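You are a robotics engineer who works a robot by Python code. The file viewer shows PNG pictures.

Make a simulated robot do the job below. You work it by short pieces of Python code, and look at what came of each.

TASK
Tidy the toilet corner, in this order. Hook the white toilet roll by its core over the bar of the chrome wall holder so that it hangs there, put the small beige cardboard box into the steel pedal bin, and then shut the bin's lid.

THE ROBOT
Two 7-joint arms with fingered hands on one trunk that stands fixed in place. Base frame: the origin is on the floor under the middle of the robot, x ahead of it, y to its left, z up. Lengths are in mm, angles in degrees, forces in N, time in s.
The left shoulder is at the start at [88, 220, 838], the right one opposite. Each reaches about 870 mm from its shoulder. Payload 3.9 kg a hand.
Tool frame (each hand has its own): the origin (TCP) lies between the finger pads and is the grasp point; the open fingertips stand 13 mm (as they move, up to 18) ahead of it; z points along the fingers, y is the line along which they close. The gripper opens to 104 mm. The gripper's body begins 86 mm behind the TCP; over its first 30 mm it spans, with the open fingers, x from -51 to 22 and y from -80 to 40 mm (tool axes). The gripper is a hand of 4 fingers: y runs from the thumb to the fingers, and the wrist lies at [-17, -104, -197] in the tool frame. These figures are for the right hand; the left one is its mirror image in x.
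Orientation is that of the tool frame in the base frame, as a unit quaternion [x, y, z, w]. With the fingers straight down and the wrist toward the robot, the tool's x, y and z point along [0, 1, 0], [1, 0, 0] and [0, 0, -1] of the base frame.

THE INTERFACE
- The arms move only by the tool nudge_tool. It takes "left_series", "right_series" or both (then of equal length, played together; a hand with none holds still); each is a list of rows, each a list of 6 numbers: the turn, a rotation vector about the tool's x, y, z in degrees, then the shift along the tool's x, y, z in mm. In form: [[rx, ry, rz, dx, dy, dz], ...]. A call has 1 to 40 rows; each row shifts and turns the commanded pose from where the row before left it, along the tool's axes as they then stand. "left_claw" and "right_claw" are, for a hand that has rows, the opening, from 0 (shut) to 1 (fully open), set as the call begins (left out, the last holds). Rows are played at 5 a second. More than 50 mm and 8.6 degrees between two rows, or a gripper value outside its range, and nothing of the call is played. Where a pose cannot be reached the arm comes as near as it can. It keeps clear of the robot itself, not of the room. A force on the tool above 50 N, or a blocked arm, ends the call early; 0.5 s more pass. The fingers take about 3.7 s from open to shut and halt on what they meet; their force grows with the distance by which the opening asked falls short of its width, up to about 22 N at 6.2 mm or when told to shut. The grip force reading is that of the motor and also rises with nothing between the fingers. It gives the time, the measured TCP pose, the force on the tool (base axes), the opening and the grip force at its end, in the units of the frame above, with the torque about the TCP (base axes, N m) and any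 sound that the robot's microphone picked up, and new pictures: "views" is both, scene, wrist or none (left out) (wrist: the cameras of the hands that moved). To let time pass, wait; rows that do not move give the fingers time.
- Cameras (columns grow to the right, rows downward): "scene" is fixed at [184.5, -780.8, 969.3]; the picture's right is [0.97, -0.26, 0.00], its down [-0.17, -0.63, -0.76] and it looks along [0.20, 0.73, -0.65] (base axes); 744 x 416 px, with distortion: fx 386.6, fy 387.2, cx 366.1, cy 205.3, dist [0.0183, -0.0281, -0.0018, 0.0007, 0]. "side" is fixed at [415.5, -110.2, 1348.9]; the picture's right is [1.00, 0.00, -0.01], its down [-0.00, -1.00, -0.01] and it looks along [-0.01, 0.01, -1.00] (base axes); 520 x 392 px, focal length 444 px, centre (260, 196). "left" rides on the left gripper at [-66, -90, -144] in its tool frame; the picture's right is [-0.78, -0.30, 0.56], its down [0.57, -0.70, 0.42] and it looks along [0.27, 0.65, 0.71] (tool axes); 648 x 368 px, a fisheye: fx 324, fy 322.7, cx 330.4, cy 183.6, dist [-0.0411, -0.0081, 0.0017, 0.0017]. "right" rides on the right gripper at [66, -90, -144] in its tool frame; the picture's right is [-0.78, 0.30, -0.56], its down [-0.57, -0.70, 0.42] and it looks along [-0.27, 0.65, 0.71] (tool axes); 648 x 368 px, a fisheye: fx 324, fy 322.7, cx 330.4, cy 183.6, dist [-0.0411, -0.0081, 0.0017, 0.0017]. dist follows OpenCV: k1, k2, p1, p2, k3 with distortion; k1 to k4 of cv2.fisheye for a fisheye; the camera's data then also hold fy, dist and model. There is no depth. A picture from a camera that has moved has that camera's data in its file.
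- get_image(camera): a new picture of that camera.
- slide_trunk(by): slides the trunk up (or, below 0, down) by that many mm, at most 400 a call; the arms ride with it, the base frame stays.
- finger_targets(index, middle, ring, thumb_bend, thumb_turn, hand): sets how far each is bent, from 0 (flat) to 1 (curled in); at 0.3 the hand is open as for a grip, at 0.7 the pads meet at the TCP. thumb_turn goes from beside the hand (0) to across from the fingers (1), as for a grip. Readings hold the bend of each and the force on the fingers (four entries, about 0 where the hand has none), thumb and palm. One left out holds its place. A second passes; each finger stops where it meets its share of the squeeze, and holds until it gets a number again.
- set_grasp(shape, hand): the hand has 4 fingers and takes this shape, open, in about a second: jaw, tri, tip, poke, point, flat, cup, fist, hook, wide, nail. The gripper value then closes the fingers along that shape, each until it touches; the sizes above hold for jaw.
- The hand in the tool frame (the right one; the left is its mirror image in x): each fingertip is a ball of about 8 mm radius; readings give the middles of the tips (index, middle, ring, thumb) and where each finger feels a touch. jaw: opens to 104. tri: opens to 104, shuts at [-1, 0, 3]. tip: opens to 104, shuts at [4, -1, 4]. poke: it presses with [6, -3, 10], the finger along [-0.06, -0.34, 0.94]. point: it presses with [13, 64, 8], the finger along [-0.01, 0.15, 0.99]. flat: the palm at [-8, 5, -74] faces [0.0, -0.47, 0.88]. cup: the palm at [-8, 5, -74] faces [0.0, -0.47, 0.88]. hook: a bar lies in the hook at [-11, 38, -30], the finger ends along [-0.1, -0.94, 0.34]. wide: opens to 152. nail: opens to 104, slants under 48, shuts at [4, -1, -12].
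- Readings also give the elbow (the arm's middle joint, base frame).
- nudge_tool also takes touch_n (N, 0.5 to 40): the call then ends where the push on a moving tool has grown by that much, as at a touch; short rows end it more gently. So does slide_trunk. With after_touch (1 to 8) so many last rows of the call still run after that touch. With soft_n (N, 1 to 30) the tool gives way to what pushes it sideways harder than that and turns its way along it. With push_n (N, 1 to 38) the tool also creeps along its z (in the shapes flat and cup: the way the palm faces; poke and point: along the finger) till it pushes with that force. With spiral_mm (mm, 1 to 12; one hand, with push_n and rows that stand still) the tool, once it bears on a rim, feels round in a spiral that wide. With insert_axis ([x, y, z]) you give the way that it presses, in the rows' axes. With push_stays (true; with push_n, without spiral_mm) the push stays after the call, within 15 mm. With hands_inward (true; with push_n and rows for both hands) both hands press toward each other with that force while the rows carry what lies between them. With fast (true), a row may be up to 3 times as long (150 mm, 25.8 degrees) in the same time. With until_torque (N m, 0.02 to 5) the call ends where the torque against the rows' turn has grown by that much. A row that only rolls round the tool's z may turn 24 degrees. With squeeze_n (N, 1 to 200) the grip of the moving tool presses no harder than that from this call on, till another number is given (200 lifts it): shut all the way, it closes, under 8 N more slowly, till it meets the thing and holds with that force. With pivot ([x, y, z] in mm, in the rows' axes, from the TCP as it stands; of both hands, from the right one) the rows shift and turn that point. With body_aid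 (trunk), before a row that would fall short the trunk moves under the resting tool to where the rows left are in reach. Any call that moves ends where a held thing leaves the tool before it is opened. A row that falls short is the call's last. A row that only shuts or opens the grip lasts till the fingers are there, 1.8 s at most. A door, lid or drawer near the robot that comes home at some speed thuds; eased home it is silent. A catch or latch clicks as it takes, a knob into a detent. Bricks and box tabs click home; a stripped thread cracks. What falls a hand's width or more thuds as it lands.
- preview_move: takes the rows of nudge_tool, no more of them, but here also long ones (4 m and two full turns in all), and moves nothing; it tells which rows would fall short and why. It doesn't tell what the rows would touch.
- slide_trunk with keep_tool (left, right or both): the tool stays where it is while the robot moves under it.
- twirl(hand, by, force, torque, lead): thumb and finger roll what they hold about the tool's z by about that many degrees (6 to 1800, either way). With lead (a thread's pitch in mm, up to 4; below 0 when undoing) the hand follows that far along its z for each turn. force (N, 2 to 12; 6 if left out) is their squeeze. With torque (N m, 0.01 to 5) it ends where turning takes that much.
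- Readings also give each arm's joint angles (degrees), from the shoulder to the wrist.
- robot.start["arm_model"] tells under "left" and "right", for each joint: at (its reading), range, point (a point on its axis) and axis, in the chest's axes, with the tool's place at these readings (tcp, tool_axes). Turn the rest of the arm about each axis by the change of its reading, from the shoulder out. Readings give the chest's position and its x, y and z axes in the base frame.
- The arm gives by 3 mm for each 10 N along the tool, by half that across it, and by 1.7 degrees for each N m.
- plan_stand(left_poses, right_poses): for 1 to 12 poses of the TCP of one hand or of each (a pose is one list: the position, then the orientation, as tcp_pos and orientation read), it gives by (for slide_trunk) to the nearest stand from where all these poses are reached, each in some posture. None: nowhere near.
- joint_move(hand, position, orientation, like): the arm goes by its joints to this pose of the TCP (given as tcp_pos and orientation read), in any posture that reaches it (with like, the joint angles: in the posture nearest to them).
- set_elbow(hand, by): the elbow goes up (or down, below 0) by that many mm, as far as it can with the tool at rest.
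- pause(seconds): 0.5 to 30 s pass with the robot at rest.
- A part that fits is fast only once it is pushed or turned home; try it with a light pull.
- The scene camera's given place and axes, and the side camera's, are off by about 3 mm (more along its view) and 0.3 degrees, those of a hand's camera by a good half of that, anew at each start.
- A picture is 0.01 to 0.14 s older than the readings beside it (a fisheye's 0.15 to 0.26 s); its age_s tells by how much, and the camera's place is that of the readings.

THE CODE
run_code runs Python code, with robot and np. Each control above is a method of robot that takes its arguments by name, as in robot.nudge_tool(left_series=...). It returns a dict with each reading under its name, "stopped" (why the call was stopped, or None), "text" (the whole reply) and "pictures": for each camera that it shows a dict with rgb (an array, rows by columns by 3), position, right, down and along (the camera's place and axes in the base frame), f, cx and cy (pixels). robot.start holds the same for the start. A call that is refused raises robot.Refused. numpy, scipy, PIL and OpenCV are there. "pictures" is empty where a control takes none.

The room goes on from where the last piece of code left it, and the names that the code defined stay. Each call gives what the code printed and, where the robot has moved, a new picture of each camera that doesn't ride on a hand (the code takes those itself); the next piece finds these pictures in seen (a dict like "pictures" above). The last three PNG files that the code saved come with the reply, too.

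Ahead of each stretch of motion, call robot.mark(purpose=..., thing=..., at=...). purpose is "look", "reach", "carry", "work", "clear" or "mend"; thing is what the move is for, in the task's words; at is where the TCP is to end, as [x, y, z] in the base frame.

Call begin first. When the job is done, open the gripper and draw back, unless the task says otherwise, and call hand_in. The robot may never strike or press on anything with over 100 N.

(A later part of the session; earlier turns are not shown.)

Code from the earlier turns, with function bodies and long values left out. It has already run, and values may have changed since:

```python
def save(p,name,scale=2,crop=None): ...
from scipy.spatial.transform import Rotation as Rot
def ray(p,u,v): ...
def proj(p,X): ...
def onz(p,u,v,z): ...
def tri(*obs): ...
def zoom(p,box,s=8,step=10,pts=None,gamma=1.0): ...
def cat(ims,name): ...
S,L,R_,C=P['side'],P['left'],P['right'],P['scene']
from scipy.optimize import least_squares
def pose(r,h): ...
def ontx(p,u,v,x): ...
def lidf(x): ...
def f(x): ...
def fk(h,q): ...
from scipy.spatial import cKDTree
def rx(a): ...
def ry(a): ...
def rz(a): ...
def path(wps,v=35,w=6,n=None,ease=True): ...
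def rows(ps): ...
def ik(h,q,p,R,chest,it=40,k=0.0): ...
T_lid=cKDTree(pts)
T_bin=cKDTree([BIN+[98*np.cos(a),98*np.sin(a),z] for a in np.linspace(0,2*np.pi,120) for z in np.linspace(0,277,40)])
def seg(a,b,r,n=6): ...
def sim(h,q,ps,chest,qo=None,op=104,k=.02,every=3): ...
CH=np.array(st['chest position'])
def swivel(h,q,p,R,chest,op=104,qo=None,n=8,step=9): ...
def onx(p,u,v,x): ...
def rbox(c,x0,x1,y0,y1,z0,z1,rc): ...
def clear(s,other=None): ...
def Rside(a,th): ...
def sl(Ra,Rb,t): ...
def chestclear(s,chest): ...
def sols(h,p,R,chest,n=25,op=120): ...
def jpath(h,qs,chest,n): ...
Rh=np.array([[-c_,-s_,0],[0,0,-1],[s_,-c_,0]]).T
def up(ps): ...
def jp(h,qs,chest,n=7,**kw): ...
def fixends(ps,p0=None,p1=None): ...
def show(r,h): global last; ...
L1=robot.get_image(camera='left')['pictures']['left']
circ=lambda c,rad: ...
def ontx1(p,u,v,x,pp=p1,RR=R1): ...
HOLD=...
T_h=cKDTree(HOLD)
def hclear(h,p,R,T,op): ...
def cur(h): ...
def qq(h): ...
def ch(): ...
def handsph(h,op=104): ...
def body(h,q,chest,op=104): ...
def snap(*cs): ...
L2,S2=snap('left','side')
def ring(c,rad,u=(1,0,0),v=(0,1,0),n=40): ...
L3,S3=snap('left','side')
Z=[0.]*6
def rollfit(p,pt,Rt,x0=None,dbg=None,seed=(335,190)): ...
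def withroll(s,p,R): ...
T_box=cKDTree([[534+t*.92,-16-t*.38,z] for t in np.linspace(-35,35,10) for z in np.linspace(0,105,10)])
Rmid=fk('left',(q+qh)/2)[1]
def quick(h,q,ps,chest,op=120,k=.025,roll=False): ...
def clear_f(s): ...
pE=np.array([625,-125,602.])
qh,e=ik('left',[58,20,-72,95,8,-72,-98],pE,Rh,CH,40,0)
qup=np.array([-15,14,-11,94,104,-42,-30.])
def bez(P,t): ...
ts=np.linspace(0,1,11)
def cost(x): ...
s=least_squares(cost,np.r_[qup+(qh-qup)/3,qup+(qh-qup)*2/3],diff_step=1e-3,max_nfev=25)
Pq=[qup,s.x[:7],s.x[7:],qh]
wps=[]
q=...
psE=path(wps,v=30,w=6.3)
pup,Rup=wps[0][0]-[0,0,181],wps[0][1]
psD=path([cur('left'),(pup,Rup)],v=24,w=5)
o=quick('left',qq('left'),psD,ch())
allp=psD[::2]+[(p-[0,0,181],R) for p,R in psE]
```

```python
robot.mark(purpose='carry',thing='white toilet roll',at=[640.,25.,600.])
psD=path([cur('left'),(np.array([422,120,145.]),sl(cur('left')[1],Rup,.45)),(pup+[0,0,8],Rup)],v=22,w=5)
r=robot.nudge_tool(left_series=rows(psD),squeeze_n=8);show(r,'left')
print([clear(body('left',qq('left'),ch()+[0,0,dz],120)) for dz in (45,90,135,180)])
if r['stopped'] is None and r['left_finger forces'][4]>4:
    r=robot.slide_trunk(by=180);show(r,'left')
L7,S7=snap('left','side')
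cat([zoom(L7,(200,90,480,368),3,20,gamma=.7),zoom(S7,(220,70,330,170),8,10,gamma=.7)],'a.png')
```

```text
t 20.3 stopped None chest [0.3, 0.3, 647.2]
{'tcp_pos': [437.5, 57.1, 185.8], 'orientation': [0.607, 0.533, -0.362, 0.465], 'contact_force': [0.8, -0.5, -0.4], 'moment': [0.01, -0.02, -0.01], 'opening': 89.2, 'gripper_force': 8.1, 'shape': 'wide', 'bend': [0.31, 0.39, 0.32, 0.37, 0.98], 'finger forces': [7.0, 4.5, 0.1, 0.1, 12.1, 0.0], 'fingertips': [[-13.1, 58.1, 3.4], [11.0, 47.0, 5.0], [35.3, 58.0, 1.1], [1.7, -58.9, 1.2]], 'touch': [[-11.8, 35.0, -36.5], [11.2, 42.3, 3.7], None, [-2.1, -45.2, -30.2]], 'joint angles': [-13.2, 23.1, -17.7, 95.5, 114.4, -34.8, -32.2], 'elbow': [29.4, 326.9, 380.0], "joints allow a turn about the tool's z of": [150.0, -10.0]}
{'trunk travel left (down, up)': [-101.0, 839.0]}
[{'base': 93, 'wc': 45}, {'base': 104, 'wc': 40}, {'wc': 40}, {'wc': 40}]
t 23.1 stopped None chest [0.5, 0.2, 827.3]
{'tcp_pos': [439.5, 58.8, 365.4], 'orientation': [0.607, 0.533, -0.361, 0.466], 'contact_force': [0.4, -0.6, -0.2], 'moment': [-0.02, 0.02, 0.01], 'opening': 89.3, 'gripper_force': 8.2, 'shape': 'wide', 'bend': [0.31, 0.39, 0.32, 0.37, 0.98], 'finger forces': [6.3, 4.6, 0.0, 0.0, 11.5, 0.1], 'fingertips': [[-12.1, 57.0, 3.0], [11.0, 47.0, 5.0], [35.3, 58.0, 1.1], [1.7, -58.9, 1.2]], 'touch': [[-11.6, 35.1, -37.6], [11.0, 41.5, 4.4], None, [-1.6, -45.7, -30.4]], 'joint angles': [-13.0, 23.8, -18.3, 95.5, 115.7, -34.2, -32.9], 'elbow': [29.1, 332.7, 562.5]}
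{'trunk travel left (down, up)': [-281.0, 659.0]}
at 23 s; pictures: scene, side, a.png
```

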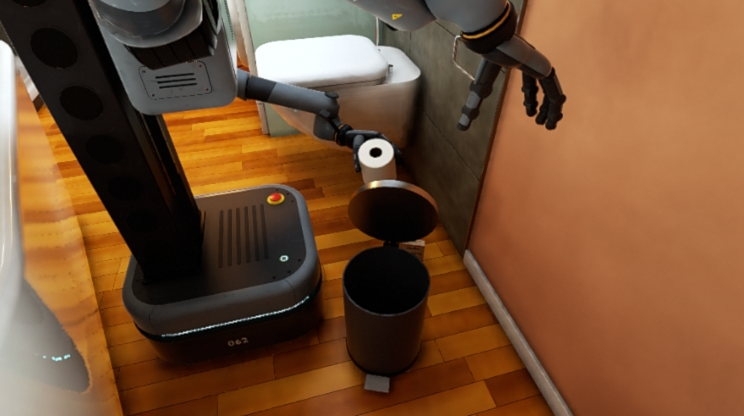

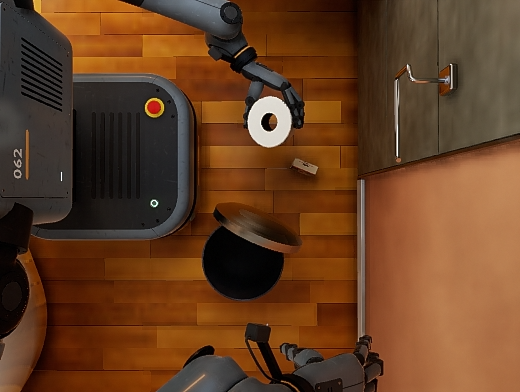

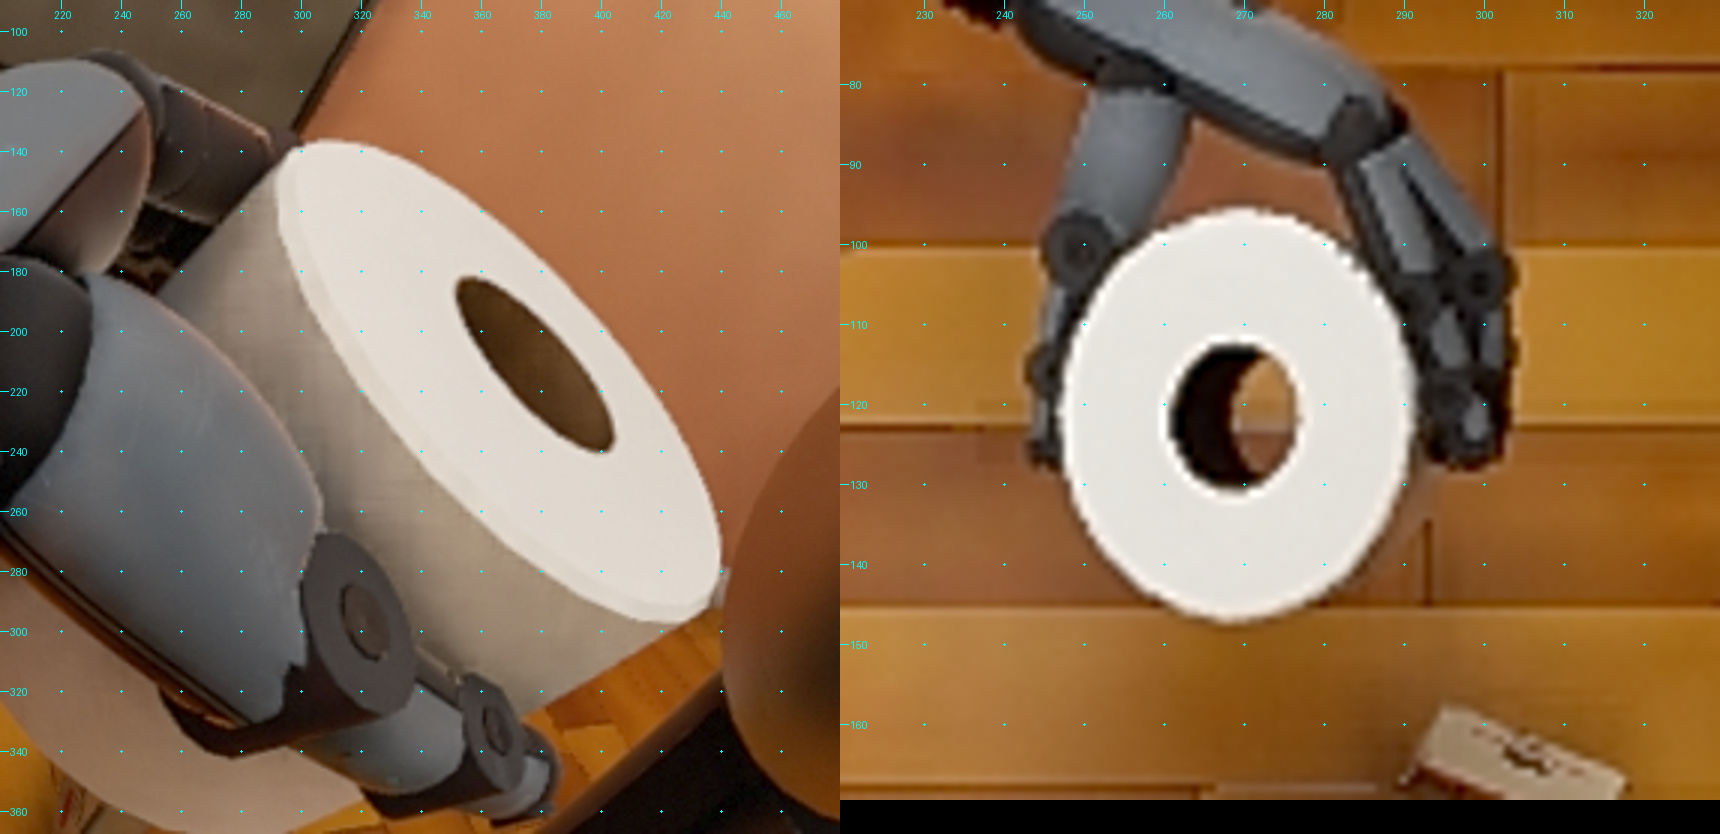

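```python
p7,R7=cur('left');C7=seen['scene']
X,e=tri((S7,268.8,121.5),(L7,378,210.5));print(X,e,R7.T@(X-p7))
X3,e=tri((S7,268.8,121.5),(L7,378,210.5),(C7,376,152.3));print(X3,e,R7.T@(X3-p7))
o,d=ray(S7,268.8,121.5);a=o+d*((X-o)@d);o,d2=ray(S7,275.5,121.4);b=o+d2*((X-o)@d+96);print('axis',R7.T@(a-b)/np.linalg.norm(a-b))
print(proj(S7,[p7+R7@t for t in last['left_fingertips']]))
w2=[cur('left')]+wps[1:]
psE=path(w2,v=30,w=7.4,n=40)
rw=np.array(rows(psE));print(np.linalg.norm(rw[:,:3],axis=1).max())
for k in (0,.03):print(quick('left',qq('left'),psE,ch(),k=k))
print([clear(withroll(np.zeros((0,4)),p,R)) for p,R in psE[::4]])
print(robot.preview_move(left_series=rows(psE)[:40])['text'])
```

```text
[427.8  58.1 401.2] [1.0, 1.0] [-35.6932311   -5.03262241 -10.9401081 ]
[430.7  56.9 401.6] [3.7, 1.2, 4.4] [-35.94349785  -2.11108643  -9.75183452]
axis [-0.99003863  0.0039809  -0.14073973]
[[299.43399702 125.05037778]
 [295.96366067 124.51866737]
 [301.83528479 121.00691801]
 [248.47606967 125.08004468]]
6.77868302577781
(array([ 73.,  22., -89.,  96.,  17., -71., -84.]), -34, 0, {'wc': 16, 'lid': 57, 'hold': 43, 'wall': 61}, 232, 41)
(array([ 73.,  22., -89.,  96.,  18., -71., -83.]), -35, 0, {'wc': 29, 'lid': 57, 'hold': 43, 'wall': 61}, 232, 41)
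[{}, {}, {}, {'lid': 99}, {'lid': 83, 'wall': 92}, {'lid': 75, 'wall': 75}, {'lid': 77, 'wall': 64, 'hold': 86}, {'lid': 87, 'wall': 55, 'hold': 74}, {'wall': 43, 'hold': 50}, {'wall': 27, 'hold': 21}, {'wall': 17, 'hold': 14}]
every row is in reach
left fingertips at the last pose, as now bent (base frame): [[628.0, -115.0, 544.0], [626.0, -138.0, 554.0], [617.0, -161.0, 544.0], [624.0, -128.0, 660.0]]
at 23 s; pictures: scene, side
```

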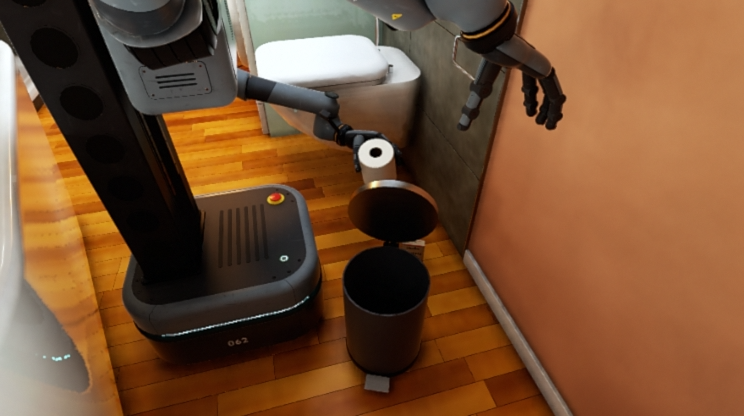

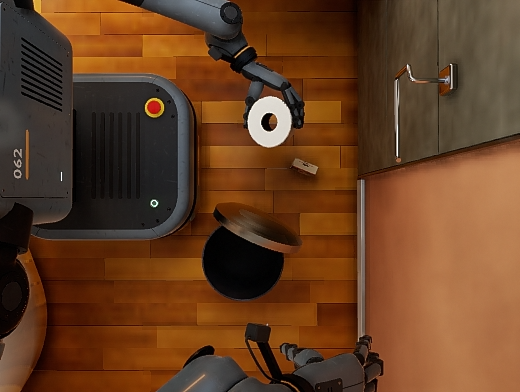

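```python
fc=np.array([-35.8,-2,-9.7]);fn=np.array([-.988,0,-.155]);fn/=np.linalg.norm(fn)
th=np.degrees(np.arctan2(-fn[0],-fn[2]));s_,c_=np.sin(np.radians(th)),np.cos(np.radians(th))
Rh=np.array([[-c_,-s_,0],[0,0,-1],[s_,-c_,0]]).T;print(Rh@fn)
pE=np.array([634,-82,607.])-Rh@fc;print(pE)
w2=fixends([cur('left')]+wps[1:],None,(pE,Rh))
psE=path(w2,v=30,w=7.4,n=38)
rw=np.array(rows(psE));print(np.linalg.norm(rw[:,:3],axis=1).max())
print(quick('left',qq('left'),psE,ch(),k=.03))
def rollpts(p,R):
    u=np.array([0,1.,0]);v=np.cross(fn,u)
    return np.array([p+R@x for d in (0,32,64,97) for rad in (21,38,55) for x in ring(fc-fn*d,rad,u,v,24)])
cl=[(int(T_h.query(rollpts(p,R))[0].min()-4),int(T_lid.query(rollpts(p,R))[0].min()),int(rollpts(p,R)[:,0].max())) for p,R in psE];print(cl[::2])
if min(c[0] for c in cl)>12:
    r=robot.nudge_tool(left_series=rows(psE),squeeze_n=7);show(r,'left')
L8,S8,R8=snap('left','side','right')
cat([zoom(L8,(200,0,520,368),3,20,gamma=.7),zoom(S8,(320,50,470,280),5,10,gamma=.7)],'a.png')
cat([zoom(R8,(0,0,324,184),4,20,gamma=.7)],'b.png')
```

```text
[-0.  1.  0.]
[ 638.03425912 -118.87078455  605.        ]
7.085094966918506
(array([ 74.,  21., -89.,  93.,  19., -72., -83.]), -35, 0, {'wc': 28, 'lid': 65, 'hold': 31, 'wall': 49}, 230, 39)
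[(245, 141, 502), (240, 137, 508), (231, 131, 520), (220, 122, 537), (209, 113, 554), (199, 105, 567), (177, 96, 576), (152, 89, 581), (131, 83, 582), (112, 80, 593), (97, 78, 611), (82, 80, 626), (68, 87, 638), (64, 96, 648), (61, 107, 656), (44, 121, 664), (18, 138, 672), (27, 152, 680), (33, 161, 685), (36, 166, 688)]
t 31.2 stopped None chest [0.6, 0.1, 827.4]
{'tcp_pos': [637.0, -120.9, 605.4], 'orientation': [-0.459, 0.539, -0.536, 0.46], 'contact_force': [-0.5, 0.4, -1.3], 'moment': [0.02, 0.02, 0.01], 'opening': 89.0, 'gripper_force': 6.8, 'shape': 'wide', 'bend': [0.33, 0.38, 0.31, 0.36, 0.98], 'finger forces': [2.4, 5.8, 0.0, 0.1, 7.2, 0.0], 'fingertips': [[-11.8, 55.7, 4.1], [10.2, 48.9, 5.1], [35.2, 58.5, 1.2], [1.8, -59.8, 0.8]], 'touch': [[-13.0, 45.7, -9.6], [11.0, 43.7, 4.0], None, [-1.3, -44.8, -29.3]], 'joint angles': [74.0, 20.6, -88.5, 92.6, 19.0, -72.6, -83.0], 'elbow': [371.3, 231.5, 760.7], "joints allow a turn about the tool's z of": [110.0, -110.0]}
{'trunk travel left (down, up)': [-281.0, 659.0]}
at 31 s; pictures: scene, side, a.png, b.png
```

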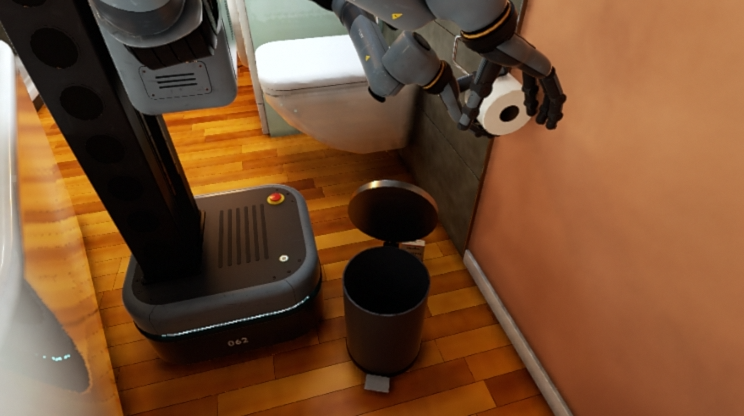

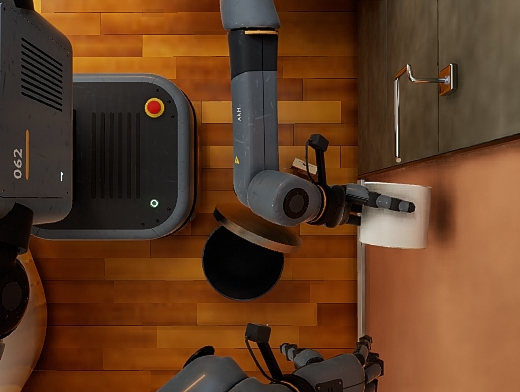

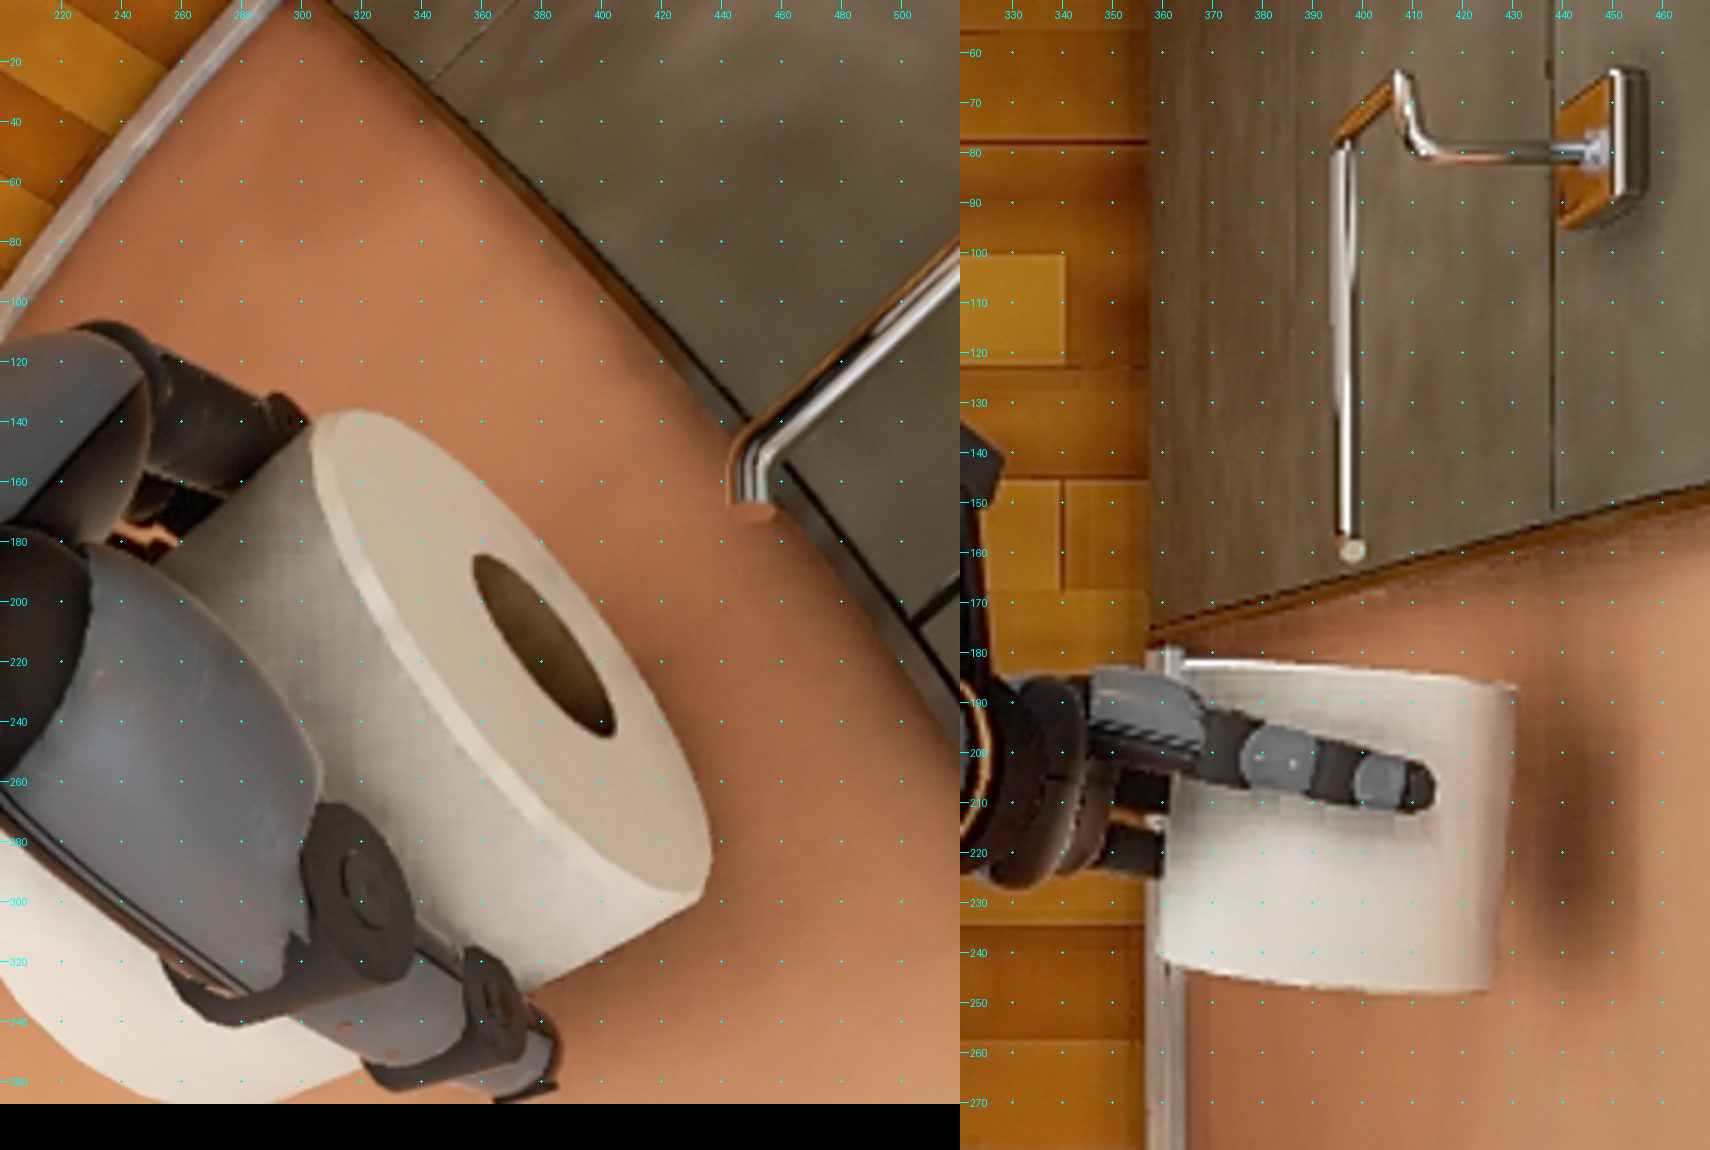

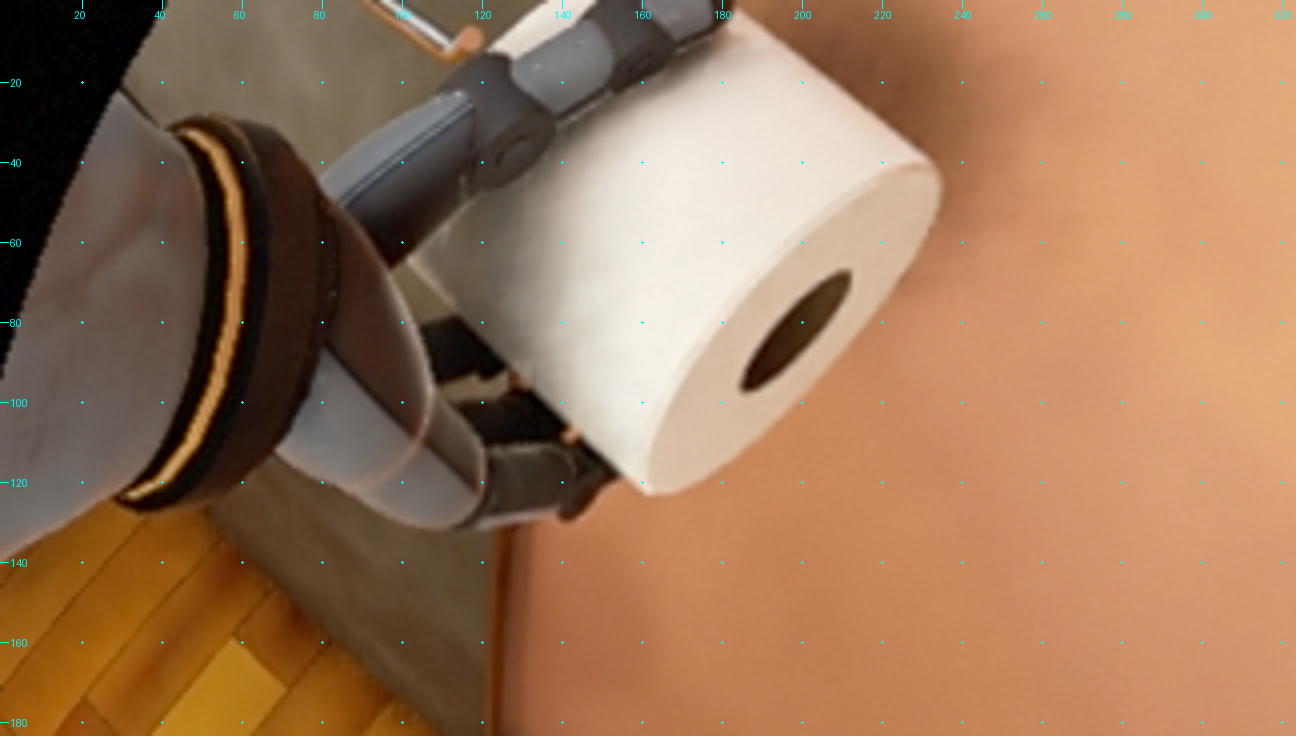

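```python
C8=seen['scene'];p8,Rr8=cur('left')
F,e=tri((S8,397,184.3),(L8,381,214.8));print('front',F,e,Rr8.T@(F-p8))
B,e=tri((S8,393,244.5),(R8,198.3,82.3));print('rear',B,e,tri((S8,393,244.5),(R8,198.3,82.3),(C8,509.5,113)))
print('tip',tri((S8,397.8,159.6),(L8,450.5,169)),tri((S8,397.8,159.6),(R8,117,9.3)),tri((L8,450.5,169),(R8,117,9.3)),tri((L8,450.5,169),(L,478,140.3),(L1,378.5,108.8)))
print('bend',tri((L8,450,149),(R8,112,12.8)),tri((L8,450,149),(L,475.5,146.5),(L1,374,110.5)))
# wall from the floor line in close hand pictures
print('wall',[onz(L2,u,v,0).round(1) for u,v in [(100,38),(190,104),(300,181),(380,234)]],[onz(L3,u,v,0).round(1) for u,v in [(150,19),(250,93)]])
print('wall edge',onx(L8,340,34,700),onx(L8,420,107,700),onx(S8,440,152.5,700),onx(S8,380,169,700),onx(R8,122,150,700))
cat([zoom(C8,(440,20,580,150),7,10,gamma=.7),zoom(L8,(400,0,648,250),4,20,pts=HOLD,gamma=.7)],'a.png')
```

```text
front [637.6 -85.3 606.6] [1.4, 1.4] [-35.26448728  -1.05348516  -4.94632246]
rear [ 632.1 -184.2  602.6] [0.8, 0.8] (array([ 630.7, -184.7,  608.4]), [0.5, 3.4, 3.2])
tip (array([638.3, -43.7, 611.4]), [0.5, 0.5]) (array([639.4, -43.7, 610.5]), [0.9, 0.9]) (array([640.1, -44.2, 610.4]), [0.2, 0.2]) (array([644.1, -43.8, 609.5]), [1.8, 2.6, 4.0])
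bend (array([638.5, -38.1, 602.7]), [0.5, 0.5]) (array([642. , -37.9, 603. ]), [2.7, 2.2, 3.4])
wall [array([702.5, 563.4,   0. ]), array([700.2, 353.3,   0. ]), array([700. , 142.6,   0. ]), array([704.6, -35.5,  -0. ])] [array([689.8, 455.4,   0. ]), array([681. , 264.5,   0. ])]
wall edge [700.         -43.35828615 319.97460012] [700.         -36.59535547 508.8076341 ] [700.         -33.74991561 632.02627491] [700.         -34.66872853 263.84553836] [700.         -38.93437555 226.49768815]
at 31 s; pictures: a.png
```

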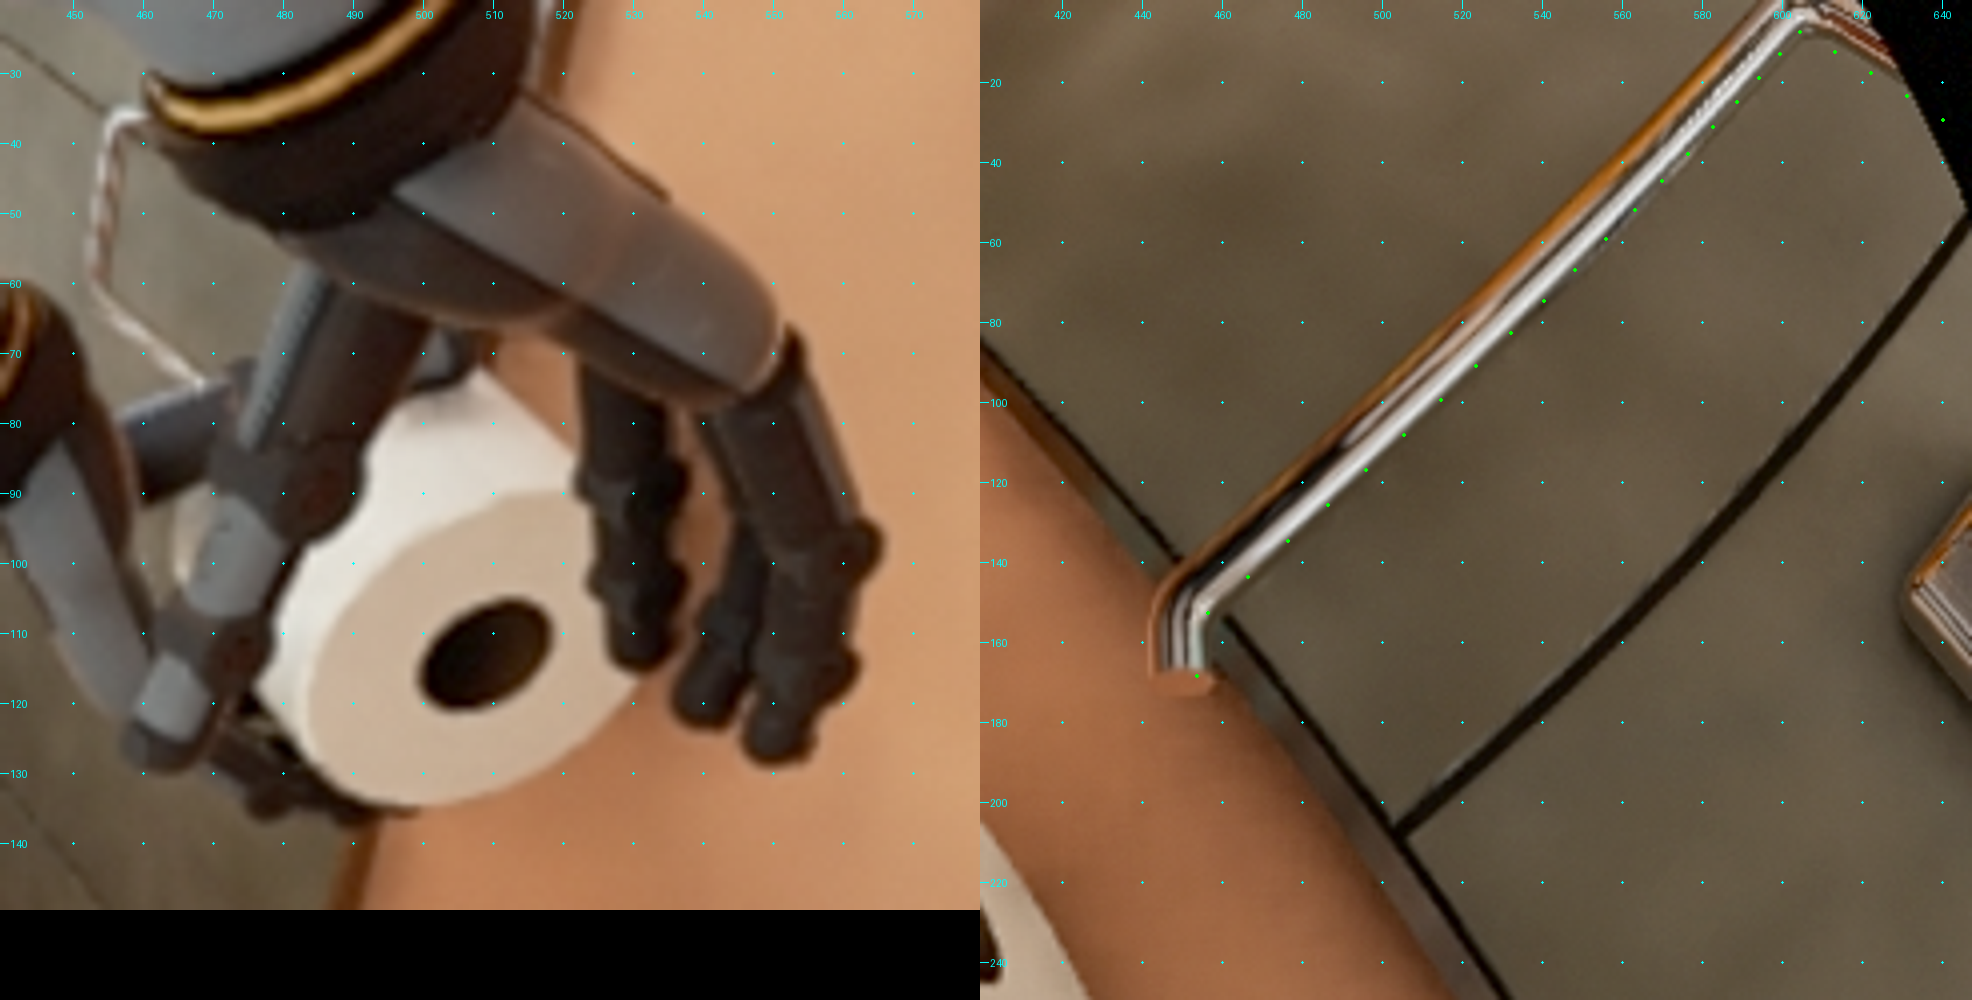

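```python
fc=Rr8.T@(F-p8)
Rin=rx(-1)@rz(3.3)@Rr8
def atface(Fx,R=Rin):return (np.array(Fx,float)-R@fc,R)
ps=path([(p8,Rr8),atface([635.5,-58,607])],v=7,ease=False)+path([atface([635.5,-58,607]),atface([635.5,62,606.5])],v=10,ease=False)[1:]
print(robot.preview_move(left_series=rows(ps))['text'])
robot.mark(purpose='carry',thing='white toilet roll',at=[float(x) for x in atface([637,73,591])[0]])
r=robot.nudge_tool(left_series=rows(ps),touch_n=4);show(r,'left')
L9,S9,R9=snap('left','side','right')
cat([zoom(L9,(200,0,560,368),3,20,gamma=.7),zoom(S9,(320,30,470,200),5,10,gamma=.7)],'a.png')
cat([zoom(R9,(0,0,200,120),6,20,gamma=.7)],'b.png')
```

```text
every row is in reach
left fingertips at the last pose, as now bent (base frame): [[642.0, 38.0, 549.0], [640.0, 15.0, 556.0], [634.0, -9.0, 547.0], [638.0, 27.0, 665.0]]
t 37.6 stopped None chest [0.7, 0.1, 827.4]
{'tcp_pos': [635.9, 26.8, 605.6], 'orientation': [0.479, -0.519, 0.528, -0.472], 'contact_force': [0.3, -0.3, -1.1], 'moment': [0.03, -0.01, 0.02], 'opening': 90.2, 'gripper_force': 6.9, 'shape': 'wide', 'bend': [0.32, 0.39, 0.31, 0.36, 0.98], 'finger forces': [4.2, 5.4, 0.1, 0.1, 8.5, 0.0], 'fingertips': [[-11.6, 57.0, 3.2], [10.8, 47.9, 5.3], [35.2, 58.5, 1.2], [0.4, -61.3, 1.6]], 'touch': [[-11.9, 35.1, -36.7], [11.9, 43.1, 4.2], None, [-1.5, -45.4, -30.1]], 'joint angles': [66.9, 46.1, -87.8, 112.4, 13.5, -68.9, -82.1], 'elbow': [337.4, 360.5, 774.4], "joints allow a turn about the tool's z of": [130.0, -160.0]}
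{'trunk travel left (down, up)': [-281.0, 659.0]}
at 38 s; pictures: scene, side, a.png, b.png
```

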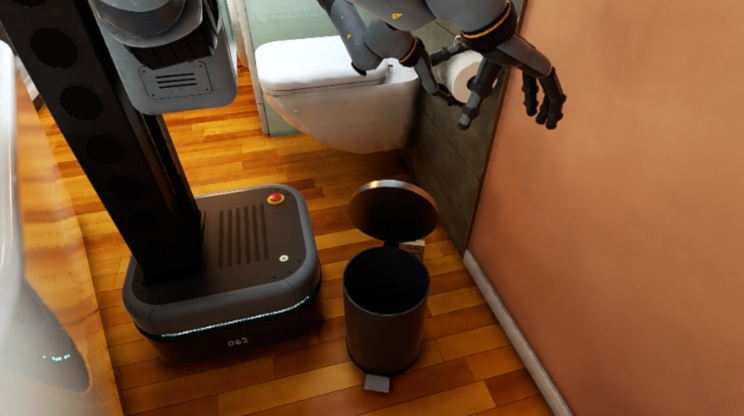

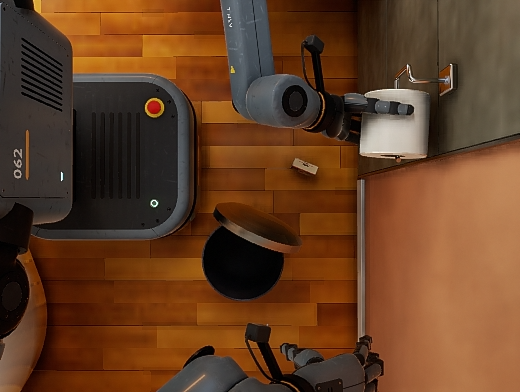

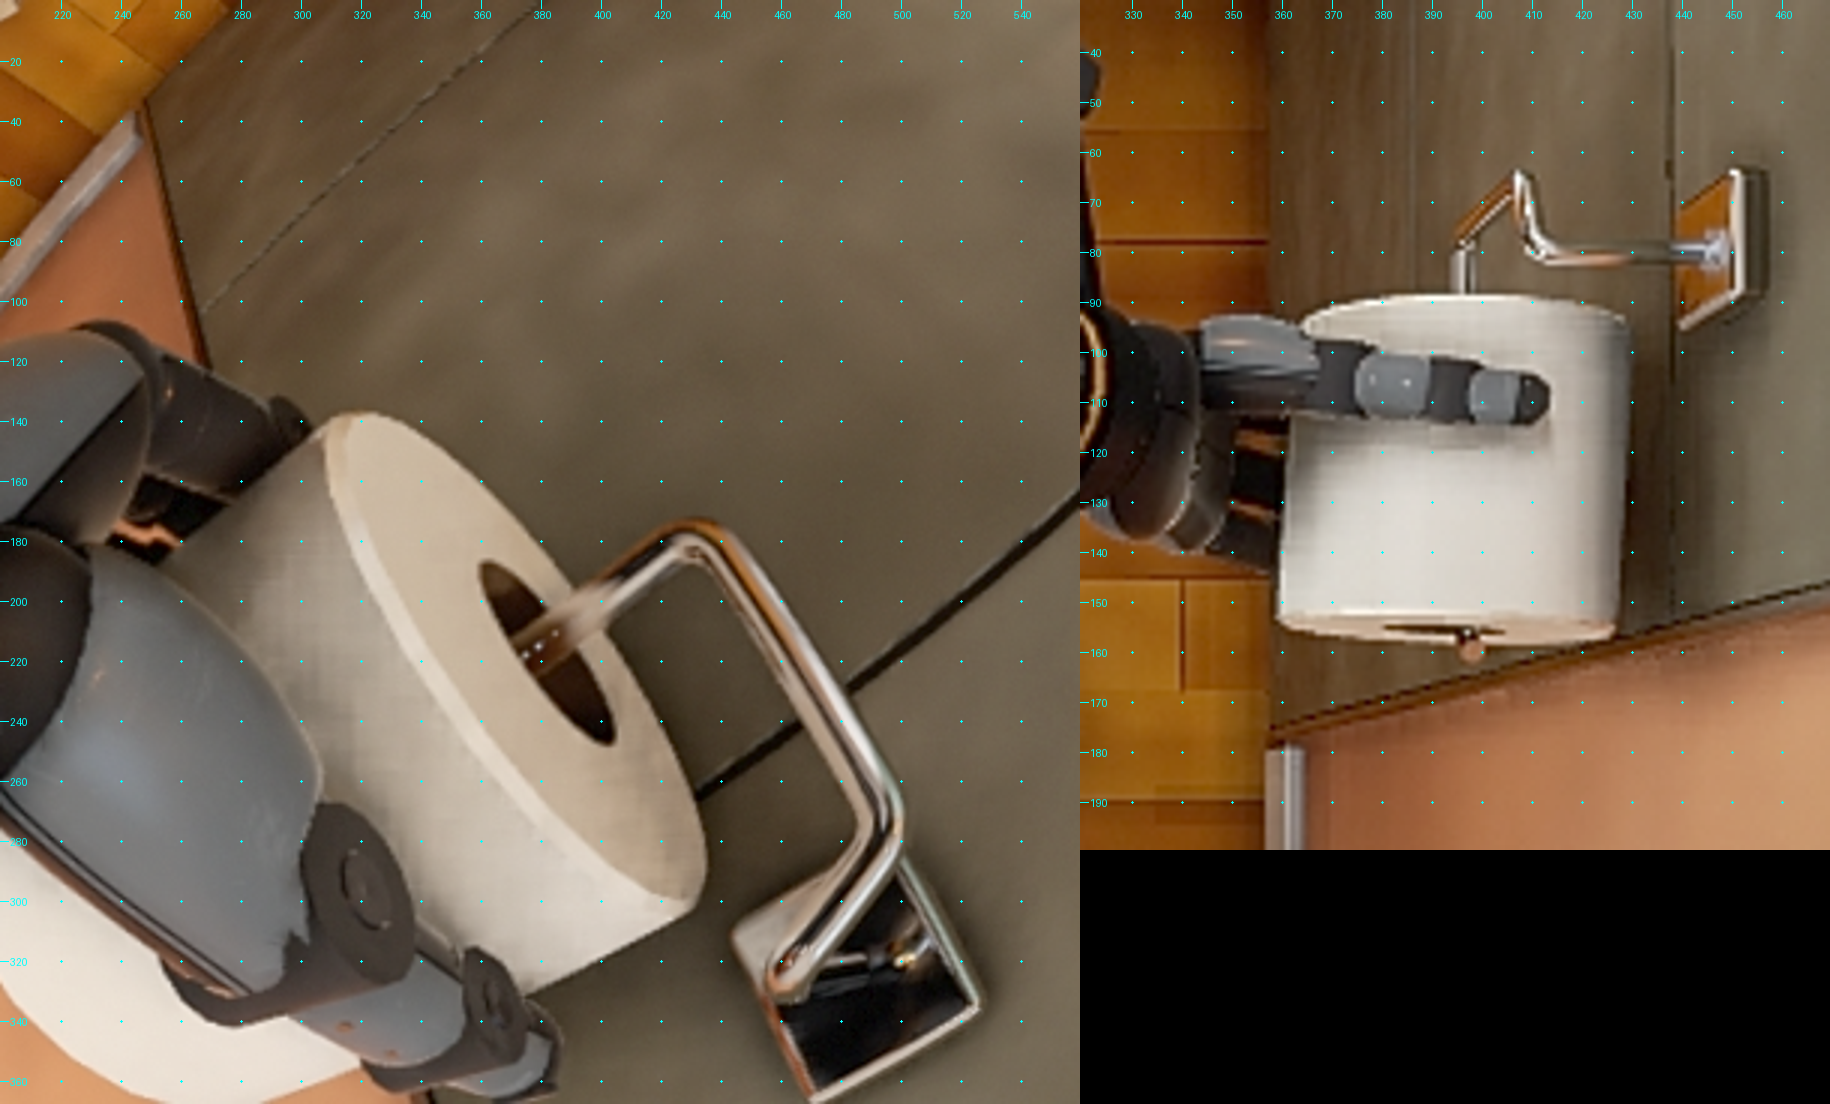

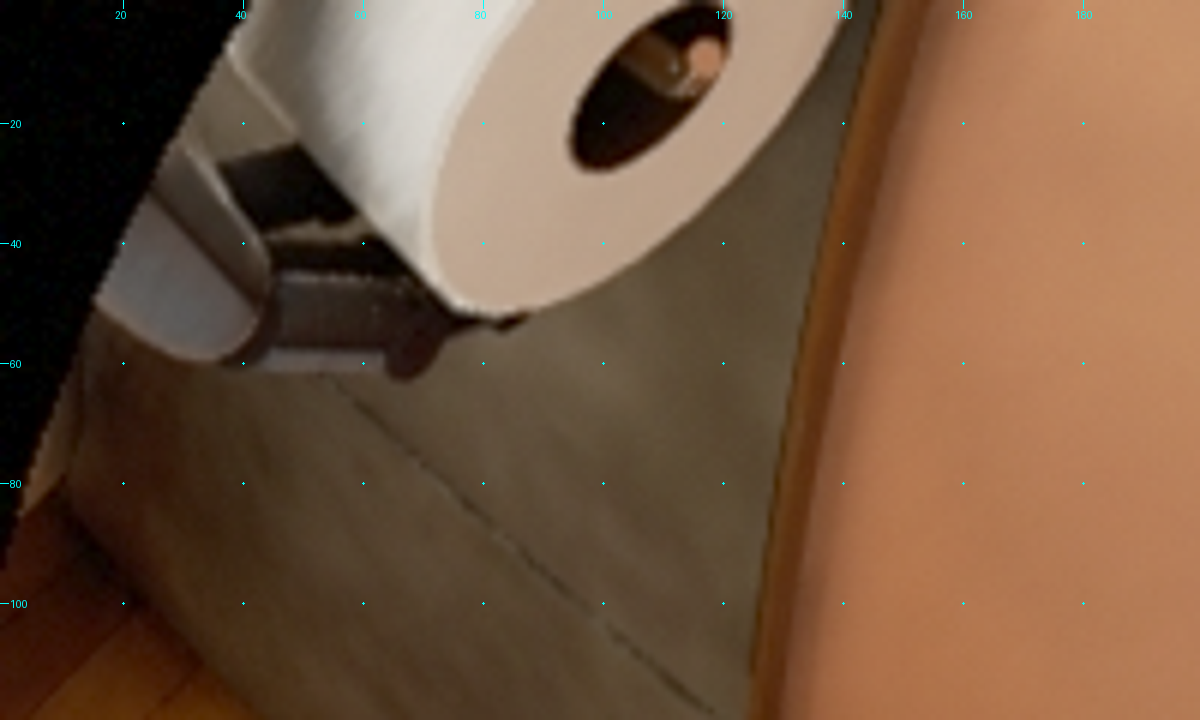

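```python
p,Rm=cur('left')
ps=path([(p,Rm),(p+[1.5,11,-4],Rm),(p+[3,14,-16],Rm)],v=3.5,ease=False)
r=robot.nudge_tool(left_series=rows(ps)+[Z,Z,Z],touch_n=2.5);show(r,'left')
L9,S9,R9=snap('left','side','right')
cat([zoom(L9,(200,0,560,368),3,20,gamma=.7),zoom(S9,(320,30,470,200),5,10,gamma=.7)],'a.png')
cat([zoom(R9,(0,0,200,120),6,20,gamma=.7)],'b.png')
```

```text
t 40.1 stopped None chest [0.5, 0.1, 827.4]
{'tcp_pos': [640.4, 39.7, 589.8], 'orientation': [0.479, -0.519, 0.53, -0.47], 'contact_force': [0.8, -0.4, 1.0], 'mean force': [0.02, -0.28, 0.89], 'moment': [-0.14, 0.02, 0.06], 'opening': 90.1, 'gripper_force': 6.5, 'shape': 'wide', 'bend': [0.32, 0.39, 0.31, 0.36, 0.98], 'finger forces': [3.8, 4.4, 0.0, 0.1, 8.9, 0.1], 'fingertips': [[-11.6, 57.0, 3.2], [10.8, 47.9, 5.3], [35.2, 58.5, 1.2], [-0.1, -60.9, 1.0]], 'touch': [[-11.6, 33.9, -35.3], [10.7, 41.6, 4.5], None, [-2.4, -44.8, -29.6]], 'joint angles': [65.1, 47.3, -88.5, 111.3, 11.2, -66.3, -81.4], 'elbow': [324.8, 362.7, 768.3], "joints allow a turn about the tool's z of": [130.0, -170.0]}
{'trunk travel left (down, up)': [-281.0, 659.0]}
at 40 s; pictures: scene, side, a.png, b.png
```

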